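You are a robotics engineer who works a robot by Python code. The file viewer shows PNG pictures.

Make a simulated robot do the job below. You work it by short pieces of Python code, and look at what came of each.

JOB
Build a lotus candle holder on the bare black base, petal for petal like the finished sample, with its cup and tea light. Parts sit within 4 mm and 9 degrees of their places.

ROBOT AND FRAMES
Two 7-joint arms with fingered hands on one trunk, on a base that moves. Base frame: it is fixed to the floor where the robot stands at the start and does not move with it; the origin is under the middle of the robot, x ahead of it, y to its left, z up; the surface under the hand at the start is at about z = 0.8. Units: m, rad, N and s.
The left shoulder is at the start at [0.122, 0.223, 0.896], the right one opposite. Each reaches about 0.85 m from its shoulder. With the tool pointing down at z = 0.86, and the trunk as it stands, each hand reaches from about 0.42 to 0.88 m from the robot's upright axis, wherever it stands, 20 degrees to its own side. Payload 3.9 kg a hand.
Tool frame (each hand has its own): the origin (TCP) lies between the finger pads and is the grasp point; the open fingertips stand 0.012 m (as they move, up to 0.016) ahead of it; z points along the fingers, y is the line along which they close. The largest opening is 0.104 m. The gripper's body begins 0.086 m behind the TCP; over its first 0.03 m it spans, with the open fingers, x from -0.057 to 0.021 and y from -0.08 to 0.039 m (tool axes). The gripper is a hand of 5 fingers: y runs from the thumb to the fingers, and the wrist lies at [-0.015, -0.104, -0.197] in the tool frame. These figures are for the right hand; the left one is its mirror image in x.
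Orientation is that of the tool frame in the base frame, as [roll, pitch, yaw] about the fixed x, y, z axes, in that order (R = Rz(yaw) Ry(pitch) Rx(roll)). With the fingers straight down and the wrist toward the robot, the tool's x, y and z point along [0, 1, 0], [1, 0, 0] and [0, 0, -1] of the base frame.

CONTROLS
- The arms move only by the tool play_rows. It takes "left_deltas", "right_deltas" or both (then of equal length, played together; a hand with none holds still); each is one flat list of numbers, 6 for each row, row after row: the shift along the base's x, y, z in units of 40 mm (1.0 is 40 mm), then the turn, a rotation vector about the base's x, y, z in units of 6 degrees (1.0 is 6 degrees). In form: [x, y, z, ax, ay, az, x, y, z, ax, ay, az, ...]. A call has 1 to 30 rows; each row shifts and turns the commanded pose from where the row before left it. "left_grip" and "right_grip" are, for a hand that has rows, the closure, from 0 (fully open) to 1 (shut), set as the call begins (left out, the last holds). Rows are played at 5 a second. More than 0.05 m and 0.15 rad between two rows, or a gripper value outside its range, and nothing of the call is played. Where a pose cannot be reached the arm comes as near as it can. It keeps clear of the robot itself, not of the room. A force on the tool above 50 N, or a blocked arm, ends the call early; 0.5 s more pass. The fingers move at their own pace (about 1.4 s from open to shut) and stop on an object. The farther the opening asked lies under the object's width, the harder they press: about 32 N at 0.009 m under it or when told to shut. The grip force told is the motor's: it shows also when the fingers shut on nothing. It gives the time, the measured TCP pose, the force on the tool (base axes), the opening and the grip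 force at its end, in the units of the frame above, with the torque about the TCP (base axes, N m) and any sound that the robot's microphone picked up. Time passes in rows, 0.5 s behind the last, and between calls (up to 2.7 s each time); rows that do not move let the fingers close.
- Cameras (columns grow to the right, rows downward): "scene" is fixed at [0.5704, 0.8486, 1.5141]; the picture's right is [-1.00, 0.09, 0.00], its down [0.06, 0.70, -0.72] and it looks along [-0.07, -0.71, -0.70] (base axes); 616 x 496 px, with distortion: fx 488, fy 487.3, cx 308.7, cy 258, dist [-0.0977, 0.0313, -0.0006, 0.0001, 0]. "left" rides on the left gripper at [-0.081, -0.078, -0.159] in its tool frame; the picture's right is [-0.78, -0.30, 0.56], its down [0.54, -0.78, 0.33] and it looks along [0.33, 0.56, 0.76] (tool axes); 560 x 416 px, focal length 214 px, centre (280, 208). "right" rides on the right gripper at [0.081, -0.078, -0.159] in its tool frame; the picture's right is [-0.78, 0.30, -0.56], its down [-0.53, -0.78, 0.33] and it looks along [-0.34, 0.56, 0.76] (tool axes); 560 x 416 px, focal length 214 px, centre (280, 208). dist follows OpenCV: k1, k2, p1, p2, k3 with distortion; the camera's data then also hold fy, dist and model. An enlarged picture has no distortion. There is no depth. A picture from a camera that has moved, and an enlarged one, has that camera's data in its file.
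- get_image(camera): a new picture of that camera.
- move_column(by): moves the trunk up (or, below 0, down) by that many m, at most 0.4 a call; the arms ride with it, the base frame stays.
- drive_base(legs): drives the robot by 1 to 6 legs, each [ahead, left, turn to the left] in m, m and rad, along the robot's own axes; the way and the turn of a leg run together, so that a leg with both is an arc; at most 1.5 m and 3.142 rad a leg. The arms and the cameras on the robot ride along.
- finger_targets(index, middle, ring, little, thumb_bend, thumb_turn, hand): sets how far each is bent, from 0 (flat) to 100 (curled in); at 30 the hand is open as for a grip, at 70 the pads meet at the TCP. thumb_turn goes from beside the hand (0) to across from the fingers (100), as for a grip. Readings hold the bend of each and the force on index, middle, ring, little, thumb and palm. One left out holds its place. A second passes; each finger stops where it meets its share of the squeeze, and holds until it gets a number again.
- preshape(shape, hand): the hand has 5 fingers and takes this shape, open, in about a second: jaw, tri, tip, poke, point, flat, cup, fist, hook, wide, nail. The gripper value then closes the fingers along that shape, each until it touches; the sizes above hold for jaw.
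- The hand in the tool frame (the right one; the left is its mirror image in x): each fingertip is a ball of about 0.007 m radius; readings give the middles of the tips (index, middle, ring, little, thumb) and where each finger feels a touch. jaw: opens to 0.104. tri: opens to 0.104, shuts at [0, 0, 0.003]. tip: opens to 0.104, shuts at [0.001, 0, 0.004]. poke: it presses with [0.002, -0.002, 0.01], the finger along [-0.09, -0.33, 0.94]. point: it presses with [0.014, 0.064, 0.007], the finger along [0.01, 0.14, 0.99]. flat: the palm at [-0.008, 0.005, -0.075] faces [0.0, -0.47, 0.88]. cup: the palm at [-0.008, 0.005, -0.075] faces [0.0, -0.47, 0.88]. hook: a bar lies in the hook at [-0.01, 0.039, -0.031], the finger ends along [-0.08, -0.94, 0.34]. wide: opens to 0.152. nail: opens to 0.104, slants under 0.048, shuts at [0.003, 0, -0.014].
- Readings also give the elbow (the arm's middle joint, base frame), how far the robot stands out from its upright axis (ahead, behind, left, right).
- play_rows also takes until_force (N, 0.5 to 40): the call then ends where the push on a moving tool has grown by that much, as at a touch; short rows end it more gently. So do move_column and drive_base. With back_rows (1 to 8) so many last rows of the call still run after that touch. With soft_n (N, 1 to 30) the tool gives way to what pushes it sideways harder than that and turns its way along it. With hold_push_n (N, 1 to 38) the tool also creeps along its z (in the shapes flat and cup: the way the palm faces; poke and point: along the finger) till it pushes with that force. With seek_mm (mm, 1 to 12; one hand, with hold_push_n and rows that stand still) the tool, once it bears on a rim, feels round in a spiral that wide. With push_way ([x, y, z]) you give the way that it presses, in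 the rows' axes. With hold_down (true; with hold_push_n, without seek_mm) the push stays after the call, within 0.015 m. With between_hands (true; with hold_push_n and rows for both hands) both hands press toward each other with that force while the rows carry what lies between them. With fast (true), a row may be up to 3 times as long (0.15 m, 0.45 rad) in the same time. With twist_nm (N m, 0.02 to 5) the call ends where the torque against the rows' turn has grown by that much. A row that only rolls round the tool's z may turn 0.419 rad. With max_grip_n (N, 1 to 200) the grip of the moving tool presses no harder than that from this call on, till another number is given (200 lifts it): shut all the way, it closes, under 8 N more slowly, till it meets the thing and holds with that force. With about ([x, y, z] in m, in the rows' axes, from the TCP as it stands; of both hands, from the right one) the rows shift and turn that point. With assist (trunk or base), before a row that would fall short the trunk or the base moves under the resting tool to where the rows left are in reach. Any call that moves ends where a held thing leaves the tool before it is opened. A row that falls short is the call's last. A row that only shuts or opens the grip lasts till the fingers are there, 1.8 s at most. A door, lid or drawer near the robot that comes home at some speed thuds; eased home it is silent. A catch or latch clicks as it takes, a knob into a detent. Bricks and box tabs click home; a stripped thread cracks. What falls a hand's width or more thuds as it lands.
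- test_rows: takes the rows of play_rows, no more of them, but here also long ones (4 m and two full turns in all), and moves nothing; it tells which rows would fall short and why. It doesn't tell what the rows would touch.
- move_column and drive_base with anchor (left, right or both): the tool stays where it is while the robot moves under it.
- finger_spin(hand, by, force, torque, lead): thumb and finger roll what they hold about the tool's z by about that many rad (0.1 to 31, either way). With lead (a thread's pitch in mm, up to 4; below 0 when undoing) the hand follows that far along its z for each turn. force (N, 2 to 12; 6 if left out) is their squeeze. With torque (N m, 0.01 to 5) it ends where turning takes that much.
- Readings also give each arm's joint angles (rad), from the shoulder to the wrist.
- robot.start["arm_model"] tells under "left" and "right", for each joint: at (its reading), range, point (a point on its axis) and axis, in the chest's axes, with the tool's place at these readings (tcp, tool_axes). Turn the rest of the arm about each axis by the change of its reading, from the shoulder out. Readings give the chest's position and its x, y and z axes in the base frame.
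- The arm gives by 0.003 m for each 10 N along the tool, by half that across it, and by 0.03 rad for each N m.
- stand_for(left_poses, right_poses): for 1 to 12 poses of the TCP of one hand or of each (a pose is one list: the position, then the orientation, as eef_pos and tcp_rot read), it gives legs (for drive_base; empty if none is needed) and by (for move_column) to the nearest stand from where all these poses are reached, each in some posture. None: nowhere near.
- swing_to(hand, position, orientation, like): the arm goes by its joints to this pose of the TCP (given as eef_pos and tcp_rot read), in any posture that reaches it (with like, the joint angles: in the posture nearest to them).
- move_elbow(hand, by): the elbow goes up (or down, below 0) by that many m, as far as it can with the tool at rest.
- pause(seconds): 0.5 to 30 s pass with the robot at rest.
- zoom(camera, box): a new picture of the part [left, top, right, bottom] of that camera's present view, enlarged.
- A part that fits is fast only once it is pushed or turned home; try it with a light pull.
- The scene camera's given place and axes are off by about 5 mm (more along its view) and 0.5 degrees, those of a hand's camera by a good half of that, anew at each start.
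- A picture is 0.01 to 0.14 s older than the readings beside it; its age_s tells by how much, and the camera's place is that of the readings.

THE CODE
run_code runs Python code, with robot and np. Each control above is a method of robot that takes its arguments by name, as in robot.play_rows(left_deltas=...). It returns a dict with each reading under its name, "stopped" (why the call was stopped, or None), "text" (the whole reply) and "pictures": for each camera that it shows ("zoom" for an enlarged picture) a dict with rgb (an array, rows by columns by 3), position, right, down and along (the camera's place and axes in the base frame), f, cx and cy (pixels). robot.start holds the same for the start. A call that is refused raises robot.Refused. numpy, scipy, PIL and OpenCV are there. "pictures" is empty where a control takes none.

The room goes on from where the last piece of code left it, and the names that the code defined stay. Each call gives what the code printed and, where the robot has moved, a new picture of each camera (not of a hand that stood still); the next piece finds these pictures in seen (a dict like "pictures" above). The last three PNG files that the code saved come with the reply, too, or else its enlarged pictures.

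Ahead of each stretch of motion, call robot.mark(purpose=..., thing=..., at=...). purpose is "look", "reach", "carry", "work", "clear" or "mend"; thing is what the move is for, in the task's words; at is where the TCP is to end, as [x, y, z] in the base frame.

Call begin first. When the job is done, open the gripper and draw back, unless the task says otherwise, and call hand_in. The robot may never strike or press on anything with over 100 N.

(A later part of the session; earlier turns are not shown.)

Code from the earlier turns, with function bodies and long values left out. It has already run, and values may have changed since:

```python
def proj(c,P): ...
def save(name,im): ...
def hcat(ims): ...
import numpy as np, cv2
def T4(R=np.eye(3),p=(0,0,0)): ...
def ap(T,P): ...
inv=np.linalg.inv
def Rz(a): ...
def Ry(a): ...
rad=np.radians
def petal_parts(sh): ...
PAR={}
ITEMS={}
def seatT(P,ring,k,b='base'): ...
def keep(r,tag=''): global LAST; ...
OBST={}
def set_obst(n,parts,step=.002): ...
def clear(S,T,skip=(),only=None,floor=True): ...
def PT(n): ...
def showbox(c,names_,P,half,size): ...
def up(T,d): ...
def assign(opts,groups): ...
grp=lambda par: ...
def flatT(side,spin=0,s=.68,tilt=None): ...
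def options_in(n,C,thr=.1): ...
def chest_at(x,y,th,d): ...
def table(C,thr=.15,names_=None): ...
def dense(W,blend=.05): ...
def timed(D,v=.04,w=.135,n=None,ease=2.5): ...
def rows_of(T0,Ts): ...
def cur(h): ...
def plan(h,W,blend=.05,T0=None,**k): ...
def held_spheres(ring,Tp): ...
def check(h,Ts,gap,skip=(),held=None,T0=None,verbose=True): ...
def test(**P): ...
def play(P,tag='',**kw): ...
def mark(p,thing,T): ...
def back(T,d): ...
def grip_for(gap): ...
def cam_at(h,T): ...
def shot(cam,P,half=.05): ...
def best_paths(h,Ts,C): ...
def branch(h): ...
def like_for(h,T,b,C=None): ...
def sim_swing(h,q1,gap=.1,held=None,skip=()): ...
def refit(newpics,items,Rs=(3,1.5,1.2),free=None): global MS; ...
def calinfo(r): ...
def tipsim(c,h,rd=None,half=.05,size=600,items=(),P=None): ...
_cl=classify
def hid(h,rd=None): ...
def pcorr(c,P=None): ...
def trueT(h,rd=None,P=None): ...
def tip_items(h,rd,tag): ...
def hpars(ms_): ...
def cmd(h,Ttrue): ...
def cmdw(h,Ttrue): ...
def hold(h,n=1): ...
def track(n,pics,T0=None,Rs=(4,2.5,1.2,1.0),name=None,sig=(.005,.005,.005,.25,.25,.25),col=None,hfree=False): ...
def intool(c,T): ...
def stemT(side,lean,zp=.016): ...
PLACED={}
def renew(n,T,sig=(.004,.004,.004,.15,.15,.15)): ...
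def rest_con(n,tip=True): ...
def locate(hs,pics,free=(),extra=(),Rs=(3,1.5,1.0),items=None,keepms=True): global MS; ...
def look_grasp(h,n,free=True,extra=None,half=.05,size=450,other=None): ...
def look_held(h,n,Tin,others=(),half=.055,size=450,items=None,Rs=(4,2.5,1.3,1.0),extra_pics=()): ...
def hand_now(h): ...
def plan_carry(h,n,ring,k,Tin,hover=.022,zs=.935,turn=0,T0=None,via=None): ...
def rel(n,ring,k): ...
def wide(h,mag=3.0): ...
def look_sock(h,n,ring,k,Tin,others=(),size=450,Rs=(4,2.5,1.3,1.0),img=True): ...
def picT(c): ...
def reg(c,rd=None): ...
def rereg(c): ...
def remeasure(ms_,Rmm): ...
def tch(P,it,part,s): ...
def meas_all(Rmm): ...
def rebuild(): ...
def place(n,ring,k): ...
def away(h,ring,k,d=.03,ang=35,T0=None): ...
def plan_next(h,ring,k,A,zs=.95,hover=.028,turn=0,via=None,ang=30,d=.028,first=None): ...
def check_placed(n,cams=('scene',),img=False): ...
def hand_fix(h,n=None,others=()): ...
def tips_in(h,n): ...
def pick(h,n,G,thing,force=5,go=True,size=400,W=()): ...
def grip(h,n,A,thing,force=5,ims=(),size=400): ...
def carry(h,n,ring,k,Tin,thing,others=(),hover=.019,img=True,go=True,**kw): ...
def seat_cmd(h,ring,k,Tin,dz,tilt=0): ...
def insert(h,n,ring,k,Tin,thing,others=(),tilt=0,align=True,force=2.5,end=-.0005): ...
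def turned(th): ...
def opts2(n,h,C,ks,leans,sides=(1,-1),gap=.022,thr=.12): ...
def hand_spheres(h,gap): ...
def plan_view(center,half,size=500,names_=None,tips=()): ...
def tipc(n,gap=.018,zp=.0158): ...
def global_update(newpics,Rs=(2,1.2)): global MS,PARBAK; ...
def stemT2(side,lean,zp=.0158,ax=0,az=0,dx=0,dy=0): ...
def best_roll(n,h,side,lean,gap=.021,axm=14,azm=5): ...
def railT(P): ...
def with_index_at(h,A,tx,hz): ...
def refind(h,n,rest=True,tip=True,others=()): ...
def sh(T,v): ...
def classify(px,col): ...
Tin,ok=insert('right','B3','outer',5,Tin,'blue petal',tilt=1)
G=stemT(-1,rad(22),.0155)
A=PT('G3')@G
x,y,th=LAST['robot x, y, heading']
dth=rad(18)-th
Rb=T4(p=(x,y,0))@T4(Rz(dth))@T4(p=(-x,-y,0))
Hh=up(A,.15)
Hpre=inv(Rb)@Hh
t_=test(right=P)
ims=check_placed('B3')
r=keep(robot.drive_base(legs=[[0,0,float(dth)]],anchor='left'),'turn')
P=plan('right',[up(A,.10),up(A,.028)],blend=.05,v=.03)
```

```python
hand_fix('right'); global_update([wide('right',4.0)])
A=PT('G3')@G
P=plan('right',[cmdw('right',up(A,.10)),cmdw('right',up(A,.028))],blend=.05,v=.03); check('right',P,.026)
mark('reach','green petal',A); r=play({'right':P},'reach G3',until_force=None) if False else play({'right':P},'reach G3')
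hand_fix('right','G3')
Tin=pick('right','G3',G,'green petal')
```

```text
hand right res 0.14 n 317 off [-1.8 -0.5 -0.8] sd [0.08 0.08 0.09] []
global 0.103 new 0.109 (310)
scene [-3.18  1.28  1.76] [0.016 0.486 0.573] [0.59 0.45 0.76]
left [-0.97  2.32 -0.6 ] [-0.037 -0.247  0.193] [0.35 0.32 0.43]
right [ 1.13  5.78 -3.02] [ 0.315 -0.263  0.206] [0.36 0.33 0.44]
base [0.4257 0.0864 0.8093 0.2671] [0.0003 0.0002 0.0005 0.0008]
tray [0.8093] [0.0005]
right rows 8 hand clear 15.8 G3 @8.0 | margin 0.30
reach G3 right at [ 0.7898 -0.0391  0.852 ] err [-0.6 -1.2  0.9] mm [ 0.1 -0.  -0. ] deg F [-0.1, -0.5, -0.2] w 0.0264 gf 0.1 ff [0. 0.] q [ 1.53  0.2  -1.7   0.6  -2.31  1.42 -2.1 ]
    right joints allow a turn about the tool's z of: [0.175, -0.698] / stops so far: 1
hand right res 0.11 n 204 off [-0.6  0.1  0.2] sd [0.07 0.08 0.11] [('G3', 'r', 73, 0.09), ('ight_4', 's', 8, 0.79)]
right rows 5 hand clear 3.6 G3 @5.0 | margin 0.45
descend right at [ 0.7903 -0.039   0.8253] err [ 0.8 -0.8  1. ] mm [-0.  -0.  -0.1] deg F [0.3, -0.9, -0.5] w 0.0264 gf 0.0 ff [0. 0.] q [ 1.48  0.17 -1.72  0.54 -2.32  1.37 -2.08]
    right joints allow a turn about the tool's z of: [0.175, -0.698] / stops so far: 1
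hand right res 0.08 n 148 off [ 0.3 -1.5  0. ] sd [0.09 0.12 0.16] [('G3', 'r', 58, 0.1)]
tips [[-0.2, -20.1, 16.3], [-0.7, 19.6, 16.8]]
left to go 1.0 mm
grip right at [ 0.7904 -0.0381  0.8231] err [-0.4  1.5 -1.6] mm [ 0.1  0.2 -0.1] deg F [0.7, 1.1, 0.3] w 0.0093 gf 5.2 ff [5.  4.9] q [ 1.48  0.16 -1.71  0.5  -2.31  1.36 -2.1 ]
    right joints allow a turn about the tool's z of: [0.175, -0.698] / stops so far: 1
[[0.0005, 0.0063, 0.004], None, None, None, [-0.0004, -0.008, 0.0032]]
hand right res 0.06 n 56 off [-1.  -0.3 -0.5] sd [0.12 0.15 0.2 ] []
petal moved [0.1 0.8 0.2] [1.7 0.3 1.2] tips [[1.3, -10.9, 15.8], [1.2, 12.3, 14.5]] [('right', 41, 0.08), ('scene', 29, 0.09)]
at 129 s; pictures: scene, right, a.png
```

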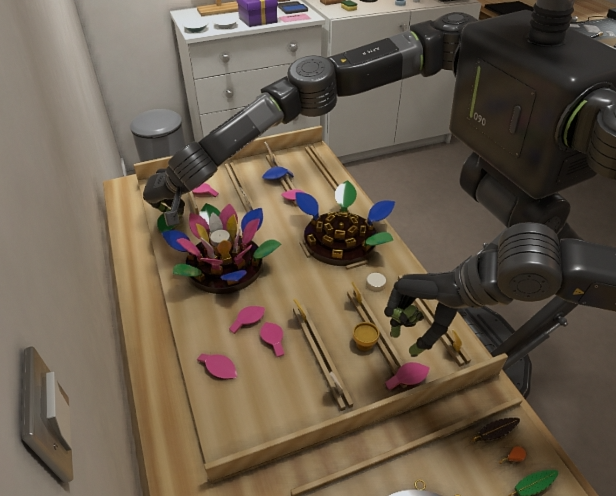

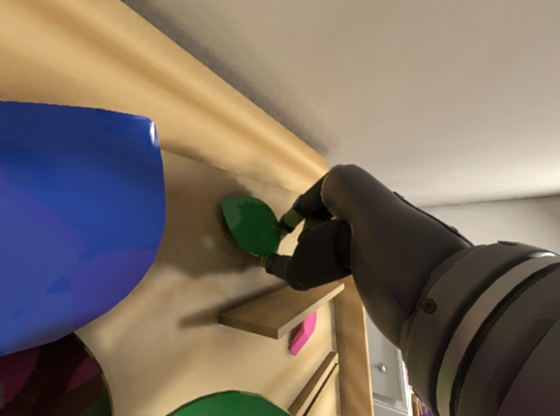

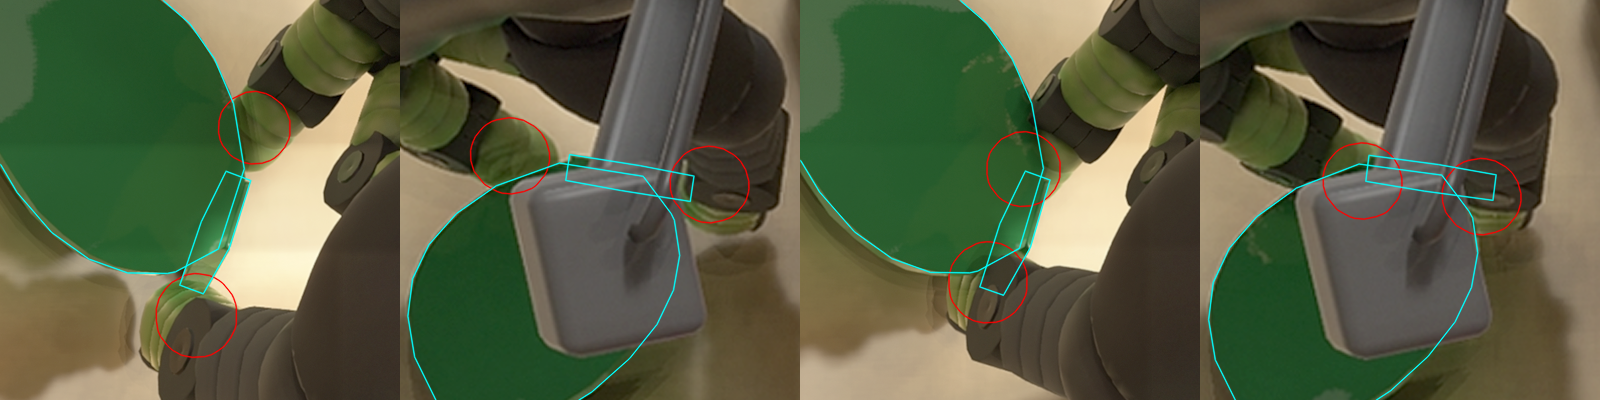

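```python
P=plan_carry('right','G3','outer',0,Tin,hover=.019,zs=.965,via=[-.02,-.04,.0])
if check('right',P,.011,verbose=False)>.004:
    Tin=carry('right','G3','outer',0,Tin,'green petal',zs=.965,via=[-.02,-.04,0])
```

```text
lean at socket 22.2 yaw turn -58 seated clearance [(np.float64(-3.4), 'base'), (np.float64(-1.0), 'base')]
right rows 17 hand clear 9.1 tray @0.5 | held clear 7.4 base @17.0 | margin 0.32
lean at socket 22.2 yaw turn -58 seated clearance [(np.float64(-3.4), 'base'), (np.float64(-1.0), 'base')]
right rows 17 hand clear 9.1 tray @0.5 | held clear 7.4 base @17.0 | margin 0.32
carry right at [0.4893 0.1034 0.8655] err [-0.2  0.7  0.8] mm [-0.5 -0.1  0.1] deg F [0.5, -0.2, 0.5] w 0.0081 gf 5.0 ff [5.  5.1] q [ 1.89 -0.02 -2.12  1.72 -1.61  1.77  0.29]
    right joints allow a turn about the tool's z of: [3.142, -2.094] / stops so far: 1
[[0.0017, 0.0052, 0.0043], None, None, None, [0.0014, -0.0091, 0.0016]]
hands [('right', 708, [-0.5, 0.6, -1.2])] petal [('scene', 54, 0.1), ('right', 63, 0.09)] sd [0.19 0.37 0.19]
in-hand change [0.  0.  0.4] [-0.3  4.  -0.4] tips in petal [[0.2, -11.0, 15.5], [0.9, 12.4, 15.1]]
G3 vs seat: pos (out,side,up) [-0.18  0.43 20.34] mm rot [-0.7  3.9 -0.4] deg
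at 133 s; pictures: scene, right, a.png
```

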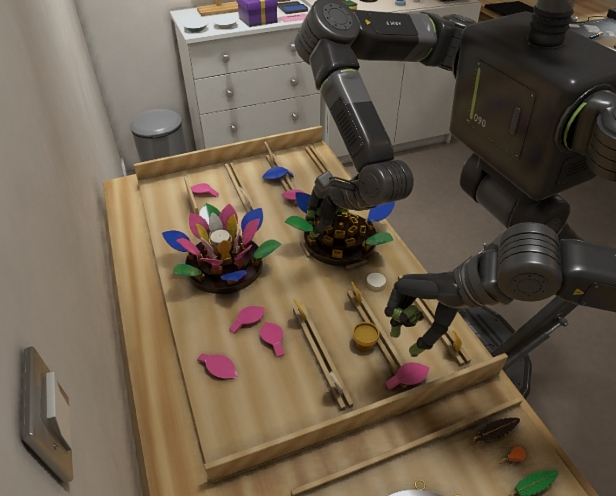

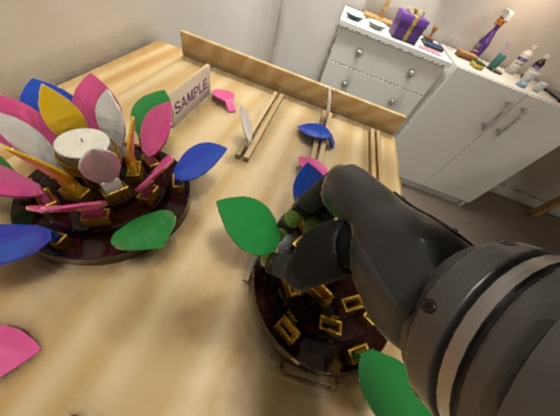

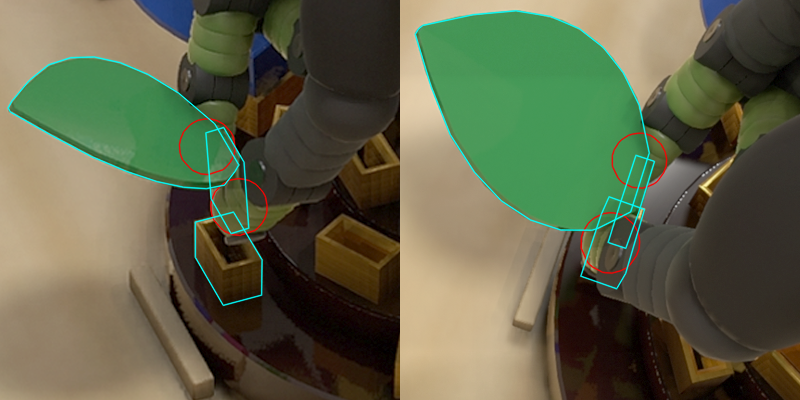

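```python
Tin,ok=insert('right','G3','outer',0,Tin,'green petal',tilt=3,align=False,end=.0005); print(ok)
if ok:
    G=stemT2(1,rad(27),.0150,0,0); A=PT('B2')@G
    for ax,az,dx in [(0,0,0),(6,0,0),(6,4,0),(6,4,-.001),(-6,0,0),(-6,-4,-.001),(-6,4,-.001)]:
        G=stemT2(1,rad(27),.0148,rad(ax),rad(az),dx); S=hand_spheres('right',.022); A=PT('B2')@G
        print(ax,az,dx,[round(clear(S_,A,only=('rails',),floor=False)[0]*1000,1) for S_ in (S[:5],S[5:10],hand_spheres('right',.011)[:5],hand_spheres('right',.011)[5:10])],clear(S,A,skip=('rails',),floor=False))
```

```text
seated clearance [(np.float64(-3.6), 'base'), (np.float64(-2.4), 'base')]
STOPPED insert stopped in row 8 (right hand): the force on the tool changed by as much as was asked; the commanded pose now lies on the row's line, as far along as the tool got
insert right at [0.4892 0.1019 0.847 ] err [ 0.  -0.8  1.4] mm [0.2 0.2 0.1] deg F [-0.9, -0.5, 1.5] w 0.0073 gf 3.5 ff [4.6 5.1] q [ 1.86 -0.02 -2.14  1.72 -1.65  1.74  0.32]
    right joints allow a turn about the tool's z of: [3.142, -1.92] / stops so far: 1 / stopped in row 8 (right hand): the force on the tool changed by as much as was asked; the commanded pose now lies on the row's line, as far along as the tool got
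hands [('right', 673, [-0.4, 0.6, -0.9])] petal [('scene', 55, 0.06), ('right', 59, 0.07)] sd [0.2  0.37 0.18]
in-hand change [0.1 0.9 0.6] [-1.4 -0.5 -0.1] tips in petal [[2.2, -12.5, 14.6], [-1.2, 12.2, 13.6]]
G3 vs seat: pos (out,side,up) [-0.18  0.27  2.19] mm rot [-1.3  2.7  0.1] deg
True
0 0 0 [np.float64(-1.7), np.float64(3.1), np.float64(-0.9), np.float64(1.8)] (np.float64(0.0029426523270917535), 'B2')
6 0 0 [np.float64(-2.0), np.float64(4.0), np.float64(-1.3), np.float64(2.6)] (np.float64(0.002555637471533252), 'B2')
6 4 0 [np.float64(-0.7), np.float64(3.0), np.float64(-0.4), np.float64(1.9)] (np.float64(0.0033024034294677276), 'B2')
6 4 -0.001 [np.float64(0.3), np.float64(3.8), np.float64(0.5), np.float64(2.7)] (np.float64(0.0036854147624608632), 'B2')
-6 0 0 [np.float64(-0.7), np.float64(2.4), np.float64(-0.2), np.float64(1.2)] (np.float64(0.0016449542788213312), 'B2')
-6 -4 -0.001 [np.float64(-1.0), np.float64(4.6), np.float64(-0.1), np.float64(2.9)] (np.float64(0.003020550561469333), 'B2')
-6 4 -0.001 [np.float64(1.3), np.float64(2.1), np.float64(1.4), np.float64(1.3)] (np.float64(0.001413619709872447), 'B2')
at 135 s; pictures: scene, right, a.png
```

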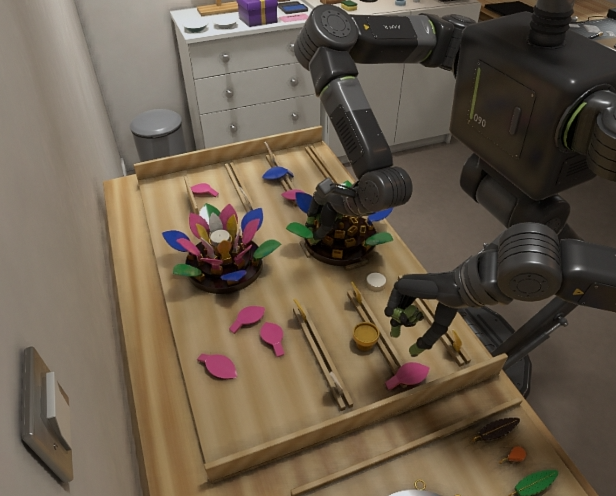

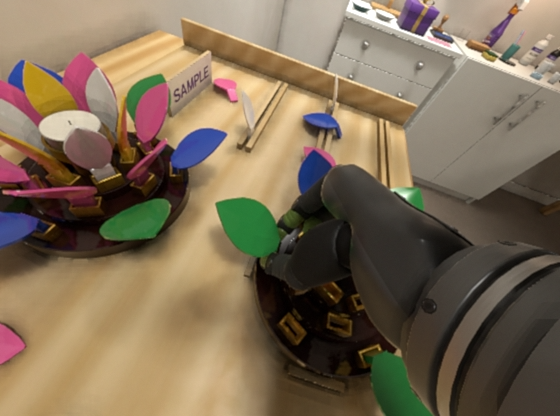

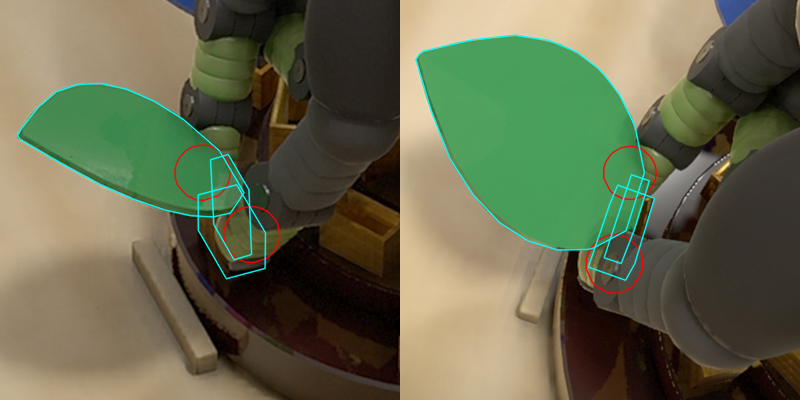

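```python
G=stemT2(1,rad(27),.0148,rad(-5),rad(3),-.0008); A=PT('B2')@G
ya=np.arctan2(cur('right')[1,1],cur('right')[0,1]); yb=np.arctan2(A[1,1],A[0,1]); d_=(yb-ya+np.pi)%(2*np.pi)-np.pi
P=plan_next('right','outer',0,A,zs=.975,turn=-1 if d_>0 else 0,ang=25); t_=test(right=P[:30]); print(len(P),t_[:300])
save('a.png',np.zeros((8,8,3),np.uint8))
```

```text
yaw turn -182
right rows 28 hand clear 4.6 G3 @0.5 | margin 0.18
31 every row is in reach
right fingertips at the last pose, as now bent (base frame): [[0.513, -0.154, 0.861], [0.541, -0.162, 0.916], [0.56, -0.161, 0.918], [0.572, -0.159, 0.919], [0.52, -0.179, 0.861]]
at 135 s; pictures: scene, a.png
```

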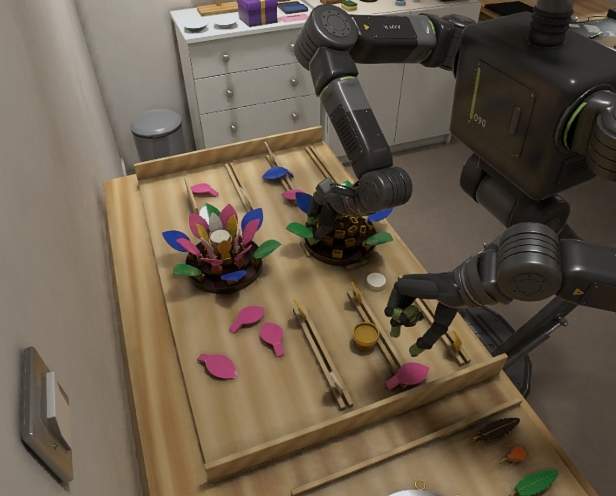

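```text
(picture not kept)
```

```python
P=P[:30]; mark('reach','blue petal',P[-1]); r=play({'right':P},'release+reach',right_grip=grip_for(.023))
check_placed('G3')
hand_fix('right','B2')
Tin=pick('right','B2',G,'blue petal')
```

```text
release+reach right at [ 0.5182 -0.1639  0.8623] err [ 0.6 -0.3 -1.1] mm [ 0.2  0.1 -0.3] deg F [0.4, 0.2, 0.8] w 0.0242 gf 0.0 ff [0.  0.1] q [ 1.92  1.19 -2.17  1.6  -0.72  1.23  1.88]
    right joints allow a turn about the tool's z of: [0.698, -5.236] / stops so far: 1
seated [('scene', 63, 0.04)] G3 vs seat: pos (out,side,up) [-0.16  0.59  0.56] mm rot [ 0.6  3.9 -0.5] deg
hand right res 0.24 n 1139 off [ 1.3  1.7 -0.5] sd [0.07 0.05 0.08] [('B2', 'r', 59, 0.1)]
right rows 6 hand clear -0.6 rails @6.0 | margin 0.54
descend right at [ 0.5175 -0.1647  0.8265] err [-1.5  0.4  1.9] mm [ 0.   0.  -0.2] deg F [-0.7, 0.6, 0.3] w 0.0242 gf 0.1 ff [0. 0.] q [ 1.83  1.16 -2.17  1.56 -0.71  1.17  1.81]
    right joints allow a turn about the tool's z of: [0.873, -5.236] / stops so far: 1
hand right res 0.25 n 1084 off [-0.9  0.9 -0.9] sd [0.07 0.07 0.1 ] [('B2', 'r', 38, 0.06)]
tips [[-3.5, 19.8, 14.9], [0.6, -19.4, 17.9]]
left to go 1.8 mm
grip right at [ 0.518  -0.1647  0.8247] err [ 1.3  0.  -0.2] mm [-0.   0.1  0.3] deg F [0.4, -0.1, 0.1] w 0.0102 gf 5.1 ff [4.7 4.7] q [ 1.82  1.16 -2.17  1.55 -0.71  1.17  1.8 ]
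    right joints allow a turn about the tool's z of: [0.873, -5.236] / stops so far: 1
[[0.0014, 0.0085, 0.0043], None, None, None, [0.0004, -0.006, 0.003]]
hand right res 0.25 n 1025 off [ 0.4  1.2 -0.6] sd [0.08 0.08 0.1 ] []
petal moved [0.2 1.6 0.1] [-0.5  0.6 -0.3] tips [[-2.4, 12.2, 11.6], [-0.9, -12.9, 15.2]] [('right', 30, 0.11), ('scene', 30, 0.06)]
at 147 s; pictures: scene, right, a.png
```

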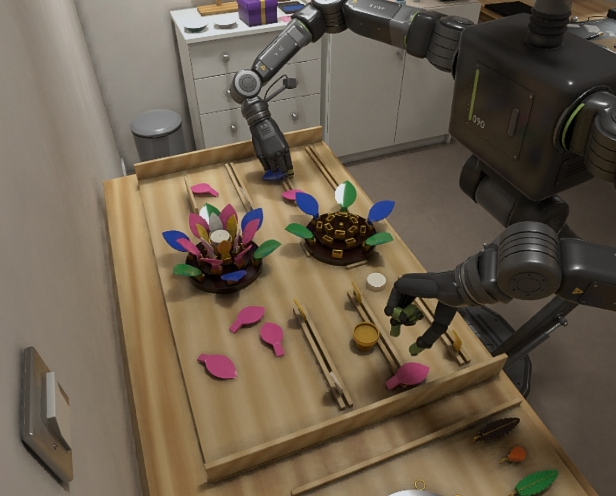

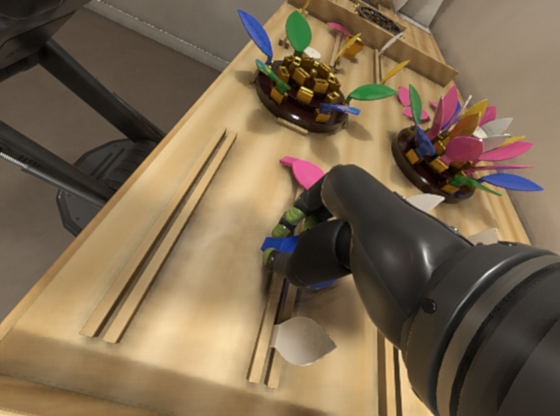

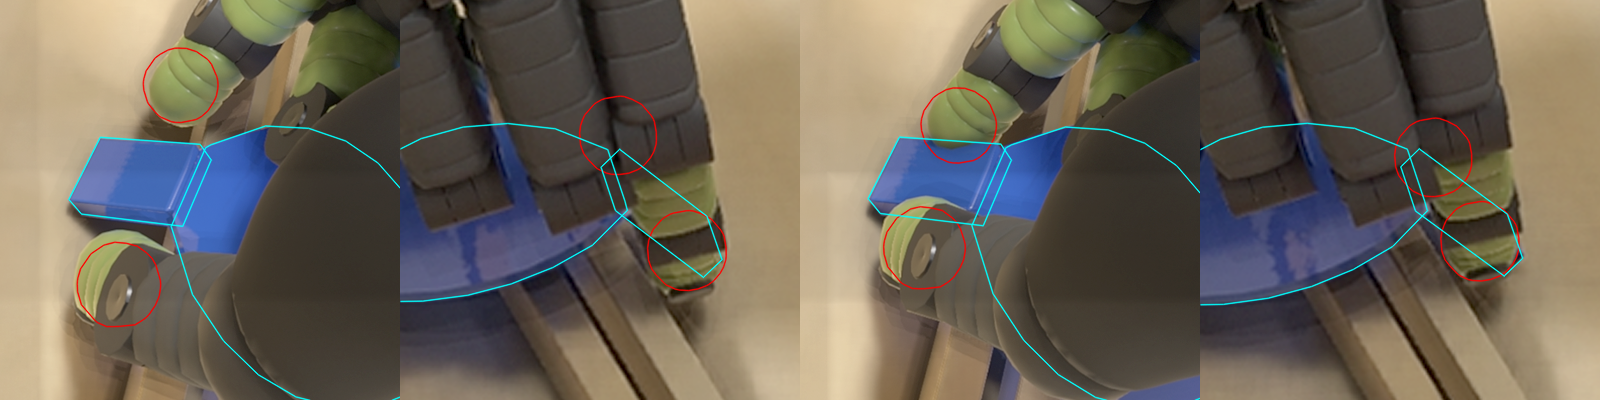

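```python
global_update([wide('right',4.0)])
for n in PLACED: check_placed(n)
hand_fix('right')
Tin=carry('right','B2','outer',1,Tin,'blue petal',zs=.96)
```

```text
global 0.105 new 0.131 (885)
scene [-3.1   1.52  1.62] [0.018 0.454 0.537] [0.58 0.43 0.73]
left [-0.93  2.   -0.27] [-0.066 -0.25   0.164] [0.34 0.3  0.41]
right [ 1.18  5.25 -2.74] [ 0.32  -0.28   0.152] [0.34 0.31 0.43]
base [0.4262 0.0863 0.809  0.268 ] [0.0003 0.0002 0.0005 0.0008]
tray [0.809] [0.0005]
seated [('scene', 54, 0.07)] G1 vs seat: pos (out,side,up) [-0.74 -0.27  0.31] mm rot [-0.   3.6 -0.2] deg
seated [('scene', 81, 0.05)] B1 vs seat: pos (out,side,up) [-0.19  0.14  0.  ] mm rot [ 0.9  3.6 -0.2] deg
seated [('scene', 61, 0.04)] G2 vs seat: pos (out,side,up) [-0.61 -0.28 -0.37] mm rot [-0.3  3.7  0.7] deg
seated [('scene', 80, 0.07)] B3 vs seat: pos (out,side,up) [-0.6   0.19  0.27] mm rot [ 0.3  3.7 -0.1] deg
seated [('scene', 62, 0.04)] G3 vs seat: pos (out,side,up) [-0.26  0.76  0.4 ] mm rot [ 0.7  3.8 -0.7] deg
hand right res 0.19 n 1041 off [-0.3  0.3 -0.5] sd [0.08 0.07 0.08] []
lean at socket 27.4 yaw turn 68 seated clearance [(np.float64(-3.4), 'base'), (np.float64(1.6), 'base')]
right rows 17 hand clear 4.3 rails @0.5 | held clear 7.8 base @17.0 | margin 0.47
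carry right at [0.4443 0.1455 0.8644] err [ 1.9 -1.4  0.5] mm [-0.1 -0.   0.1] deg F [0.8, 1.5, -1.0] w 0.0101 gf 5.2 ff [4.5 4.5] q [ 1.65  0.56 -1.83  1.7  -0.88  0.96  1.14]
    right joints allow a turn about the tool's z of: [3.84, -3.491] / stops so far: 1
[[0.0015, 0.0077, 0.004], None, None, None, [-0.0003, -0.0067, 0.0031]]
hands [('right', 496, [-1.3, 0.9, -0.3])] petal [('scene', 36, 0.1), ('right', 34, 0.04)] sd [0.16 0.17 0.15]
in-hand change [-1.2  0.   0.3] [-1.2  3.6  0.7] tips in petal [[-1.8, 11.9, 11.4], [-0.8, -13.2, 14.6]]
B2 vs seat: pos (out,side,up) [-1.61 -0.84 20.22] mm rot [-1.2  3.8  0.7] deg
at 151 s; pictures: scene, right, a.png
```

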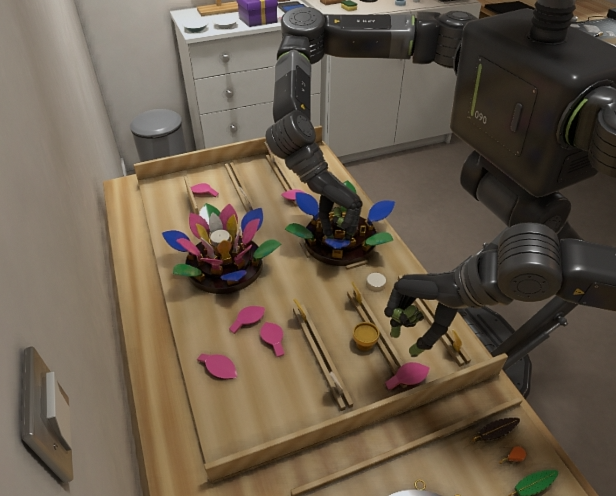

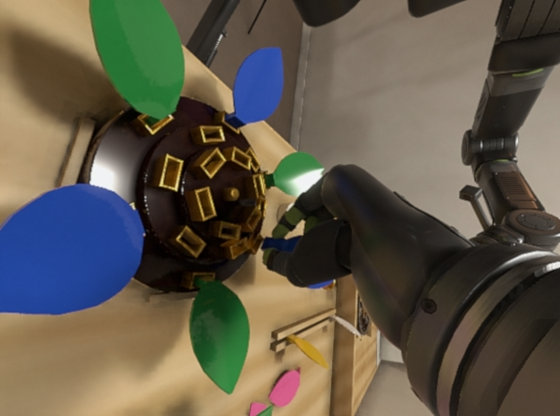

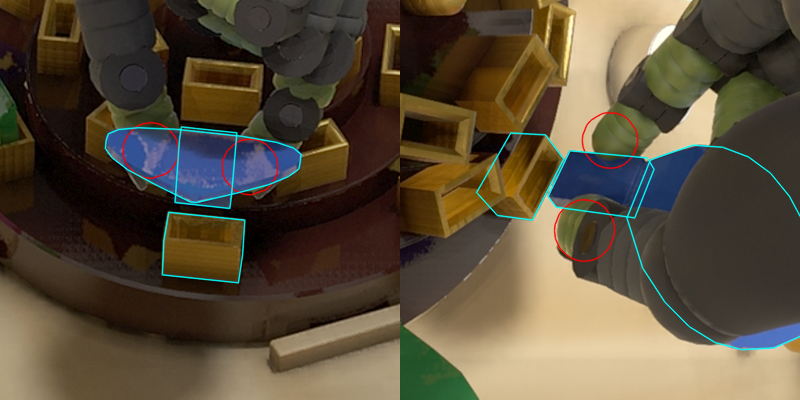

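```python
Tin,ok=insert('right','B2','outer',1,Tin,'blue petal',tilt=0,end=.001); print(ok)
```

```text
seated clearance [(np.float64(-4.8), 'base'), (np.float64(0.3), 'base')]
align right at [0.443  0.1472 0.8591] err [-0.9  1.1  1.3] mm [-0.  -0.1 -0.2] deg F [-0.2, -0.3, -0.9] w 0.0101 gf 5.0 ff [4.5 4.4] q [ 1.6   0.6  -1.81  1.72 -0.88  0.9   1.1 ]
    right joints allow a turn about the tool's z of: [4.014, -3.491] / stops so far: 1
hands [('right', 467, [0.6, 0.7, 0.6])] petal [('scene', 35, 0.07), ('right', 34, 0.05)] sd [0.15 0.16 0.14]
in-hand change [-0.1 -0.   0.2] [-0.  -0.1  0.3] tips in petal [[-1.7, 12.0, 11.2], [-0.8, -13.1, 14.5]]
B2 vs seat: pos (out,side,up) [-0.41  0.76 13.55] mm rot [-0.1 -0.1  0. ] deg
STOPPED insert stopped in row 8 (right hand): the force on the tool changed by as much as was asked; the commanded pose now lies on the row's line, as far along as the tool got
insert right at [0.4446 0.1479 0.8487] err [0.7 0.5 2.1] mm [ 0.2 -0.  -0.1] deg F [-0.1, -0.5, 0.8] w 0.0101 gf 5.0 ff [5.9 4.6] q [ 1.58  0.59 -1.82  1.7  -0.89  0.9   1.08]
    right joints allow a turn about the tool's z of: [4.014, -3.316] / stops so far: 1 / stopped in row 8 (right hand): the force on the tool changed by as much as was asked; the commanded pose now lies on the row's line, as far along as the tool got
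hands [('right', 468, [0.4, 1.1, 0.4])] petal [('scene', 30, 0.08), ('right', 23, 0.06)] sd [0.23 0.31 0.2 ]
in-hand change [ 0.2  0.5 -0.3] [0.3 0.8 0. ] tips in petal [[-2.0, 11.5, 11.4], [-1.2, -13.6, 14.8]]
B2 vs seat: pos (out,side,up) [0.9  0.3  3.14] mm rot [0.4 0.7 0.1] deg
True
at 155 s; pictures: scene, right, a.png
```

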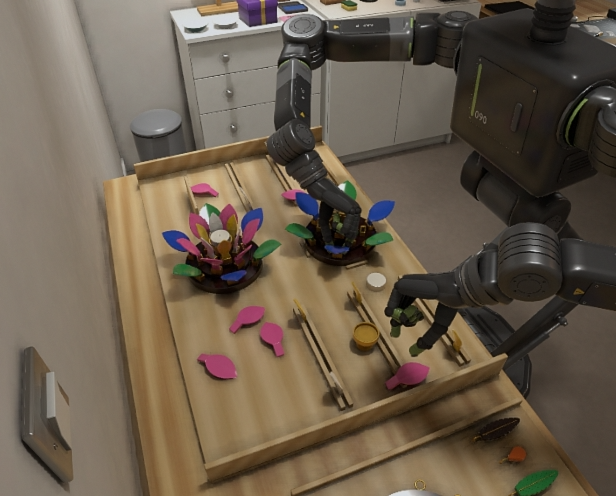

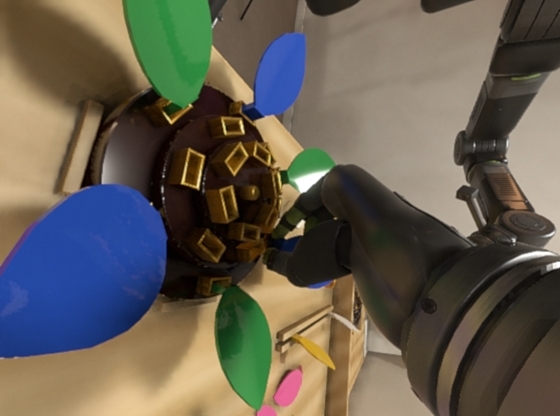

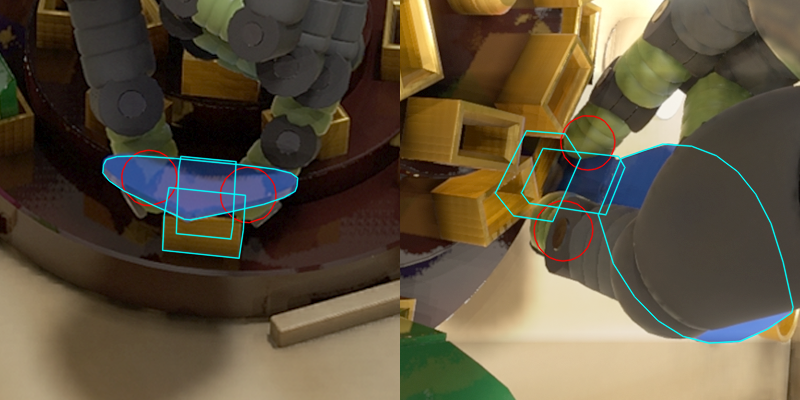

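```python
def ghost(ring,k,tilt=3.8): return [ap(seatT(PAR,ring,k)@T4(Ry(rad(tilt)),(-.0005,0,0)),p) for p in petal_parts(PAR['sh_'+ring])]
for k in range(6): set_obst('gm%d'%k,ghost('mid',k),.0015)
for h,side in (('right',1),('left',1),('left',-1)):
    for lean in (26,32,38,44):
        s='%s%+d lean %d:'%(h[0],side,lean)
        T=up(seatT(PAR,'mid',0),.002)@stemT(side,rad(lean),.015); S=hand_spheres(h,.024)
        for k in range(1,6): s+='  +%d %.1f'%(k,min(clear(S,up(T,d),only=('gm%d'%k,),floor=False)[0] for d in (0,.01,.02))*1000)
        s+=' | outer %.1f base %.1f'%(clear(S,T,only=list(PLACED),floor=False)[0]*1000,clear(hand_spheres(h,.012)[10:],T,only=('base',),floor=False)[0]*1000)
        print(s)
for k in range(6): OBST.pop('gm%d'%k)
for n,h,side,leans in [('P5','right',1,(30,36))]:
    for lean in leans: print(n,h,side,lean,'ax %d az %d clear %.1f %s floor %.1f'%best_roll(n,h,side,lean,axm=9,azm=3))
save('a.png',np.zeros((8,8,3),np.uint8))
```

```text
r+1 lean 26:  +1 3.3  +2 38.9  +3 63.9  +4 36.0  +5 0.7 | outer 8.4 base 6.3
r+1 lean 32:  +1 3.2  +2 34.9  +3 53.5  +4 31.3  +5 0.6 | outer 8.4 base 4.7
r+1 lean 38:  +1 3.2  +2 30.4  +3 42.9  +4 26.0  +5 0.6 | outer 8.3 base 3.2
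r+1 lean 44:  +1 3.1  +2 25.9  +3 32.0  +4 21.0  +5 0.5 | outer 8.3 base 1.5
l+1 lean 26:  +1 3.3  +2 22.5  +3 25.6  +4 31.7  +5 0.7 | outer 8.4 base 6.3
l+1 lean 32:  +1 3.2  +2 18.9  +3 20.2  +4 22.2  +5 0.6 | outer 8.4 base 3.5
l+1 lean 38:  +1 3.2  +2 15.2  +3 9.0  +4 13.6  +5 0.6 | outer 8.3 base -2.9
l+1 lean 44:  +1 3.1  +2 11.8  +3 -1.8  +4 6.7  +5 0.5 | outer 8.3 base -6.8
l-1 lean 26:  +1 0.7  +2 36.0  +3 63.9  +4 38.9  +5 3.3 | outer 7.9 base 6.3
l-1 lean 32:  +1 0.6  +2 31.2  +3 53.5  +4 34.9  +5 3.2 | outer 7.9 base 4.7
l-1 lean 38:  +1 0.6  +2 26.0  +3 42.9  +4 30.4  +5 3.2 | outer 7.9 base 3.2
l-1 lean 44:  +1 0.5  +2 21.0  +3 32.0  +4 25.9  +5 3.1 | outer 7.8 base 1.5
P5 right 1 30 ax -9 az 3 clear 4.0 rails floor 3.3
P5 right 1 36 ax -9 az 3 clear 4.4 rails floor 3.3
at 155 s; pictures: a.png
```

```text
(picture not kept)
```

```python
GP6=stemT2(1,rad(60),.0152,rad(6)); A=PT('P6')@GP6; print(clear(hand_spheres('right',.022),A,skip=('P6',),floor=False))
for off in ([0,0,.13],[-.04,-.03,.14],[-.08,-.05,.15]):
    T=A.copy(); T[:3,3]+=off; c=cam_at('right',T); print(off,proj(c,[seatT(PAR,'outer',k)[:3,3]+[0,0,.04] for k in range(6)]).round(0).tolist())
T=A.copy(); T[:3,3]+=[-.08,-.05,.15]
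P=plan_next('right','outer',1,T,zs=.97,hover=0); t_=test(right=P); print(t_[:100])
assert t_.startswith('every')
mark('clear','blue petal',P[-1]); r=play({'right':P},'release+park',right_grip=grip_for(.023))
hand_fix('right'); ims=check_placed('B2',('scene','right')); save('a.png',hcat(ims))
```

```text
(np.float64(0.003642030707509158), 'sign')
[0, 0, 0.13] [[-24.0, 85.0], [-103.0, 30.0], [-291.0, 2.0], [-443.0, 57.0], [-283.0, 143.0], [-76.0, 137.0]]
[-0.04, -0.03, 0.14] [[45.0, 85.0], [-16.0, 40.0], [-141.0, 20.0], [-221.0, 64.0], [-117.0, 128.0], [14.0, 126.0]]
[-0.08, -0.05, 0.15] [[94.0, 90.0], [44.0, 51.0], [-48.0, 38.0], [-97.0, 76.0], [-20.0, 127.0], [74.0, 126.0]]
yaw turn -115
right rows 18 hand clear 8.0 B2 @0.5 | margin 0.26
every row is in reach
right fingertips at the last pose, as now bent (base frame): [[0.633, -0.149, 
release+park right at [ 0.6254 -0.1607  0.9699] err [-1.6 -0.7 -1.5] mm [ 0.1 -0.   0.2] deg F [0.1, -0.3, 0.1] w 0.0235 gf 0.0 ff [0. 0.] q [ 2.16  1.33 -2.11  1.72 -1.14  0.84  2.77]
    right joints allow a turn about the tool's z of: [0.0, -5.934] / stops so far: 1
hand right res 0.19 n 1085 off [-1.2 -0.8 -0.2] sd [0.07 0.06 0.09] []
seated [('scene', 53, 0.09), ('right', 64, 0.08)] B2 vs seat: pos (out,side,up) [-0.18 -0.28  2.65] mm rot [ 0.6  5.3 -0.2] deg
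at 161 s; pictures: scene, right, a.png
```

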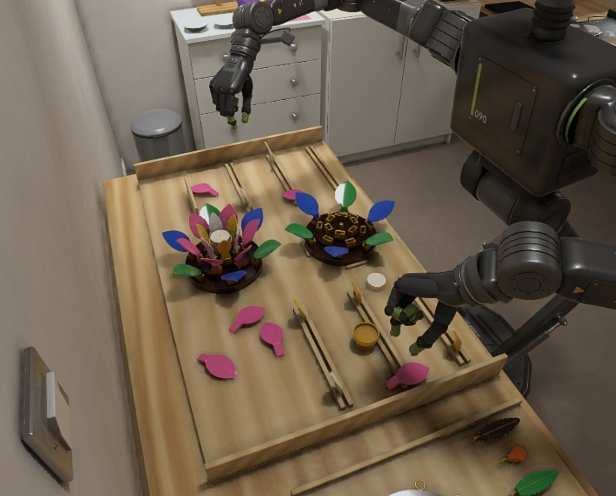

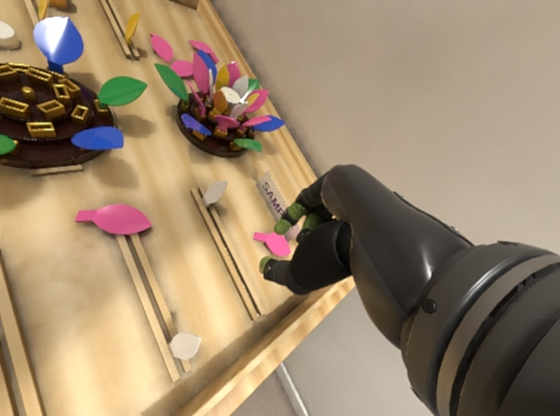

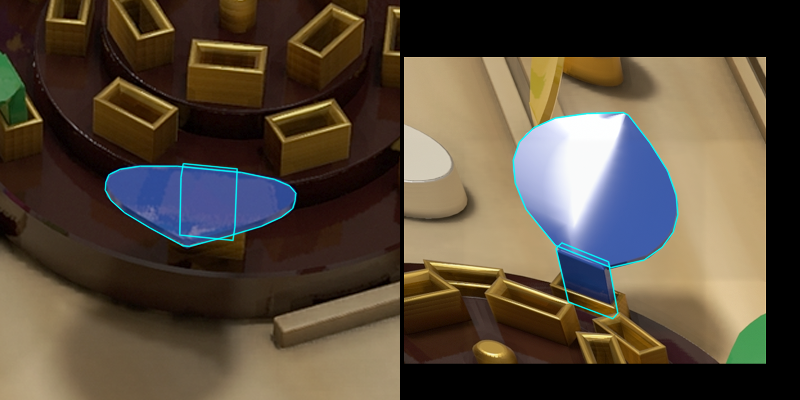

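```python
for lean in (28,):
    for ax in (-10,-13,-16):
        A=PT('P4')@stemT2(1,rad(lean),.0152,rad(ax)); S=hand_spheres('left',.021)
        print(lean,ax,[(round(c[0]*1000,1),c[1]) for c in [clear(S,up(A,d),only=('walls',),floor=False) for d in (0,.015,.03)]+[clear(S,A,skip=('walls',))]])
G=stemT2(1,rad(28),.0152,rad(-13)); A=PT('P4')@G
hand_fix('left')
P=plan('left',[cmdw('left',up(A,.026))],v=.03); check('left',P,.026)
mark('reach','pink petal',A); r=play({'left':P},'reach P4',left_grip=grip_for(.0205)); print(r['left_fingertips'])
pics=hand_fix('left','P4')
A=cmdw('left',PT('P4')@G); check('left',plan('left',[A],v=.011),r['left_width'])
save('a.png',hcat([showbox(c,['wall0'],ap(PT('P4'),[0,0,.02]),.05,450) for c in pics if c is not None]))
```

```text
28 -10 [(np.float64(1.5), 'walls'), (np.float64(4.8), 'walls'), (np.float64(9.6), 'walls'), (np.float64(0.7), 'P4')]
28 -13 [(np.float64(3.7), 'walls'), (np.float64(6.1), 'walls'), (np.float64(10.3), 'walls'), (np.float64(-0.1), 'P4')]
28 -16 [(np.float64(5.8), 'walls'), (np.float64(7.4), 'walls'), (np.float64(10.9), 'walls'), (np.float64(-0.9), 'P4')]
hand left res 0.16 n 825 off [-1.2  0.3  0.9] sd [0.07 0.06 0.1 ] []
left rows 5 hand clear 7.5 walls @5.0 | margin 0.46
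reach P4 left at [0.3909 0.4411 0.8481] err [ 0.8  0.2 -1.7] mm [-0.1  0.2 -0.1] deg F [0.2, -0.3, 0.1] w 0.0217 gf 0.1 ff [0. 0.] q [ 1.22  1.33 -1.41  2.    1.54 -0.68 -1.04]
    left joints allow a turn about the tool's z of: [3.491, -0.349] / stops so far: 1
[[0.0006, 0.0172, 0.004], [0.0079, -0.0039, -0.0471], [0.0247, -0.0074, -0.0539], [0.0361, -0.0081, -0.0621], [0.0002, -0.0182, 0.0026]]
hand left res 0.16 n 671 off [-0.2  0.4 -0.7] sd [0.05 0.06 0.09] [('P4', 'l', 84, 0.15), ('left_0', 's', 15, 0.1), ('left_4', 's', 13, 0.37)]
left rows 5 hand clear 0.7 P4 @5.0 | margin 0.53
at 163 s; pictures: scene, left, a.png
```

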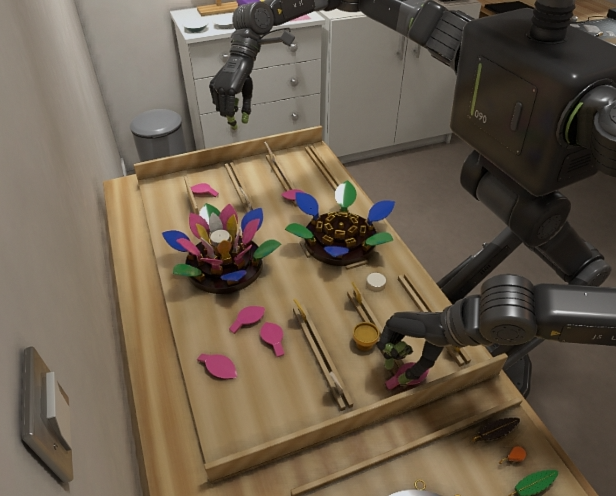

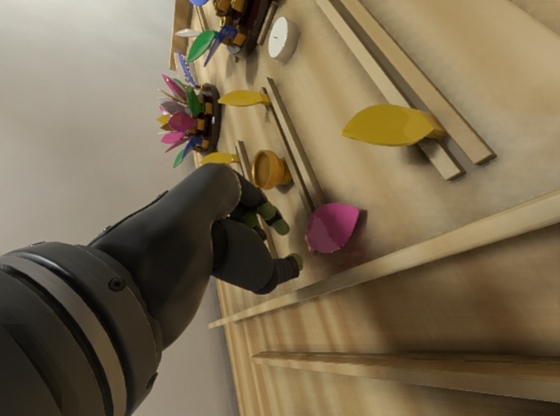

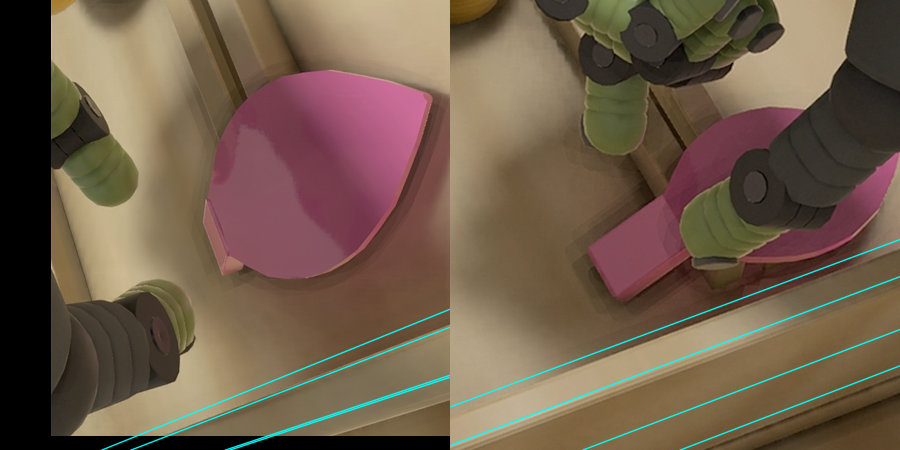

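```python
PAR['wall'][0]+=.0015; set_obst('walls',ITEMS['wall0']['fn'](PAR)+ITEMS['wall1']['fn'](PAR),.003)
G=stemT2(1,rad(28),.0150,rad(-9))
Tin=pick('left','P4',G,'pink petal')
```

```text
left rows 5 hand clear 1.0 walls @5.0 | margin 0.53
descend left at [0.3876 0.4419 0.8224] err [-2.2  0.6  0.5] mm [ 0.2 -0.3 -0. ] deg F [0.7, 1.1, 0.6] w 0.0217 gf 0.1 ff [0.1 0.1] q [ 1.15  1.32 -1.42  1.94  1.66 -0.61 -1.24]
    left joints allow a turn about the tool's z of: [3.491, -0.349] / stops so far: 1
hand left res 0.22 n 591 off [ 0.4  0.4 -0.2] sd [0.06 0.08 0.08] [('P4', 'l', 82, 0.24), ('left_0', 's', 6, 0.08), ('left_4', 's', 11, 0.21)]
tips [[-0.1, 16.5, 13.0], [0.2, -18.4, 19.1]]
left to go 1.9 mm
grip left at [0.389  0.4403 0.8227] err [-0.2 -0.6  0.6] mm [-0.3  0.   0.1] deg F [-1.9, 0.3, 2.3] w 0.0073 gf 5.3 ff [7.6 5.1] q [ 1.15  1.31 -1.41  1.93  1.68 -0.61 -1.26]
    left joints allow a turn about the tool's z of: [3.491, -0.349] / stops so far: 1
[[-0.0028, 0.005, 0.007], None, None, None, [-0.0013, -0.0117, 0.0026]]
hand left res 0.19 n 464 off [ 0.3  0.1 -0.2] sd [0.1  0.18 0.14] []
petal moved [-0.1 -3.3  0.1] [-6.2  0.2 -5.3] tips [[0.0, 11.2, 14.8], [1.7, -14.5, 16.3]] [('left', 63, 0.08), ('scene', 32, 0.22)]
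at 166 s; pictures: scene, left, a.png
```

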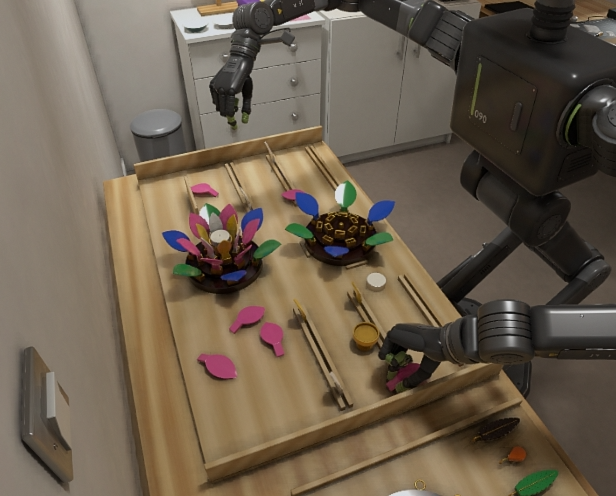

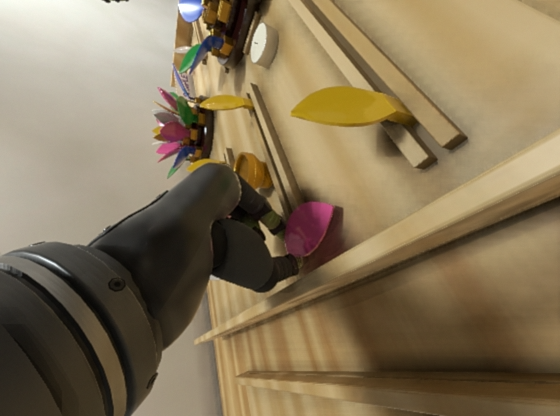

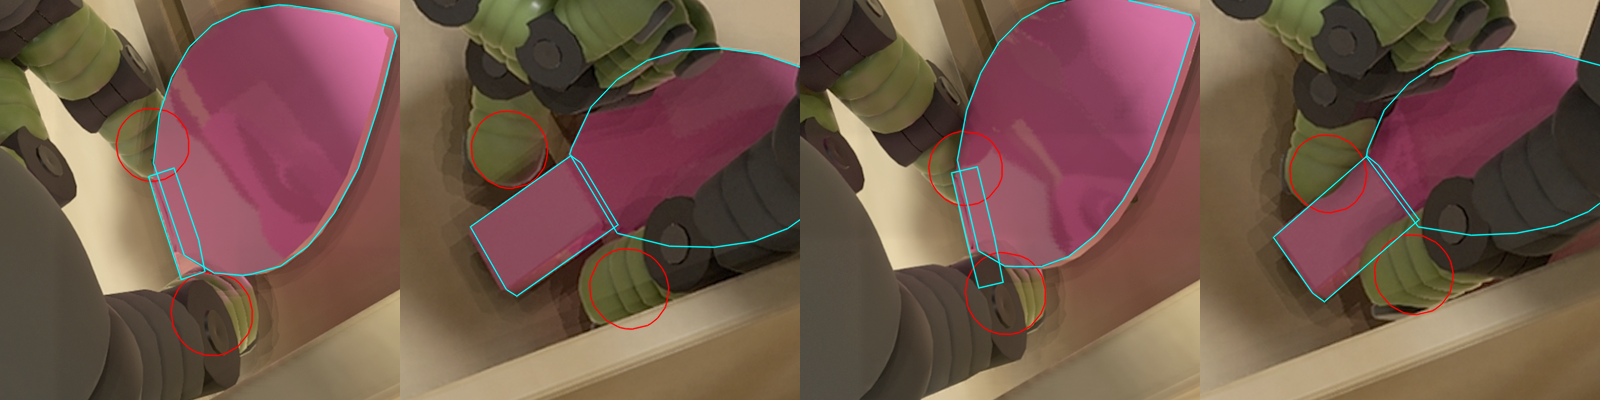

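```python
def carry(h,n,ring,k,Tin,thing,others=(),hover=.019,img=True,minclr=.002,**kw):
    P=plan_carry(h,n,ring,k,Tin,hover=hover,**kw); t_=test(**{h:P[:30]})
    c=check(h,P[2:],.011,verbose=False,T0=P[1]); Hs=held_spheres(ring,Tin); c2=min(clear(Hs,T)[0] for T in P[3:])
    if not t_.startswith('every') or min(c,c2)<minclr or len(P)>30: print('NOT PLAYED',t_,c,c2,len(P)); save('a.png',np.zeros((8,8,3),np.uint8)); return Tin
    mark('carry',thing,P[-1]); r=play({h:P},'carry'); print(r.get(h+'_touch'))
    return look_sock(h,n,ring,k,Tin,others=others,size=400,img=img,Rs=(6,4,2.5,1.3,1.0))[0]
Tin=carry('left','P4','mid',4,Tin,'pink petal',others=('right',),zs=.95)
```

```text
lean at socket 28.5 yaw turn 90 seated clearance [(np.float64(-2.0), 'base'), (np.float64(3.1), 'base')]
left rows 20 hand clear 3.5 rails @0.5 | held clear 8.1 base @20.0 | margin 0.31
carry left at [0.4409 0.0458 0.874 ] err [ 0.7  0.5 -1.5] mm [ 0.   0.1 -0.2] deg F [0.4, 0.6, -0.1] w 0.0073 gf 2.5 ff [3.8 3.8] q [ 1.2   0.28 -1.51  2.13  0.43 -1.49  2.  ]
    left joints allow a turn about the tool's z of: [5.236, -1.222] / stops so far: 1
[[-0.0014, 0.0026, 0.0044], None, None, None, [-0.0005, -0.0109, 0.0032]]
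hands [('left', 1075, [-0.5, 0.2, -0.2]), ('right', 997, [-0.4, -0.5, -1.1])] petal [('scene', 23, 0.35), ('left', 56, 0.08), ('right', 37, 0.15)] sd [0.15 0.14 0.12]
in-hand change [-1.1  0.3  0.6] [1.4 4.4 1.9] tips in petal [[0.5, 11.6, 15.0], [1.2, -14.5, 16.3]]
P4 vs seat: pos (out,side,up) [-1.33  1.2  18.28] mm rot [1.5 4.4 1.7] deg
at 171 s; pictures: scene, left, a.png
```

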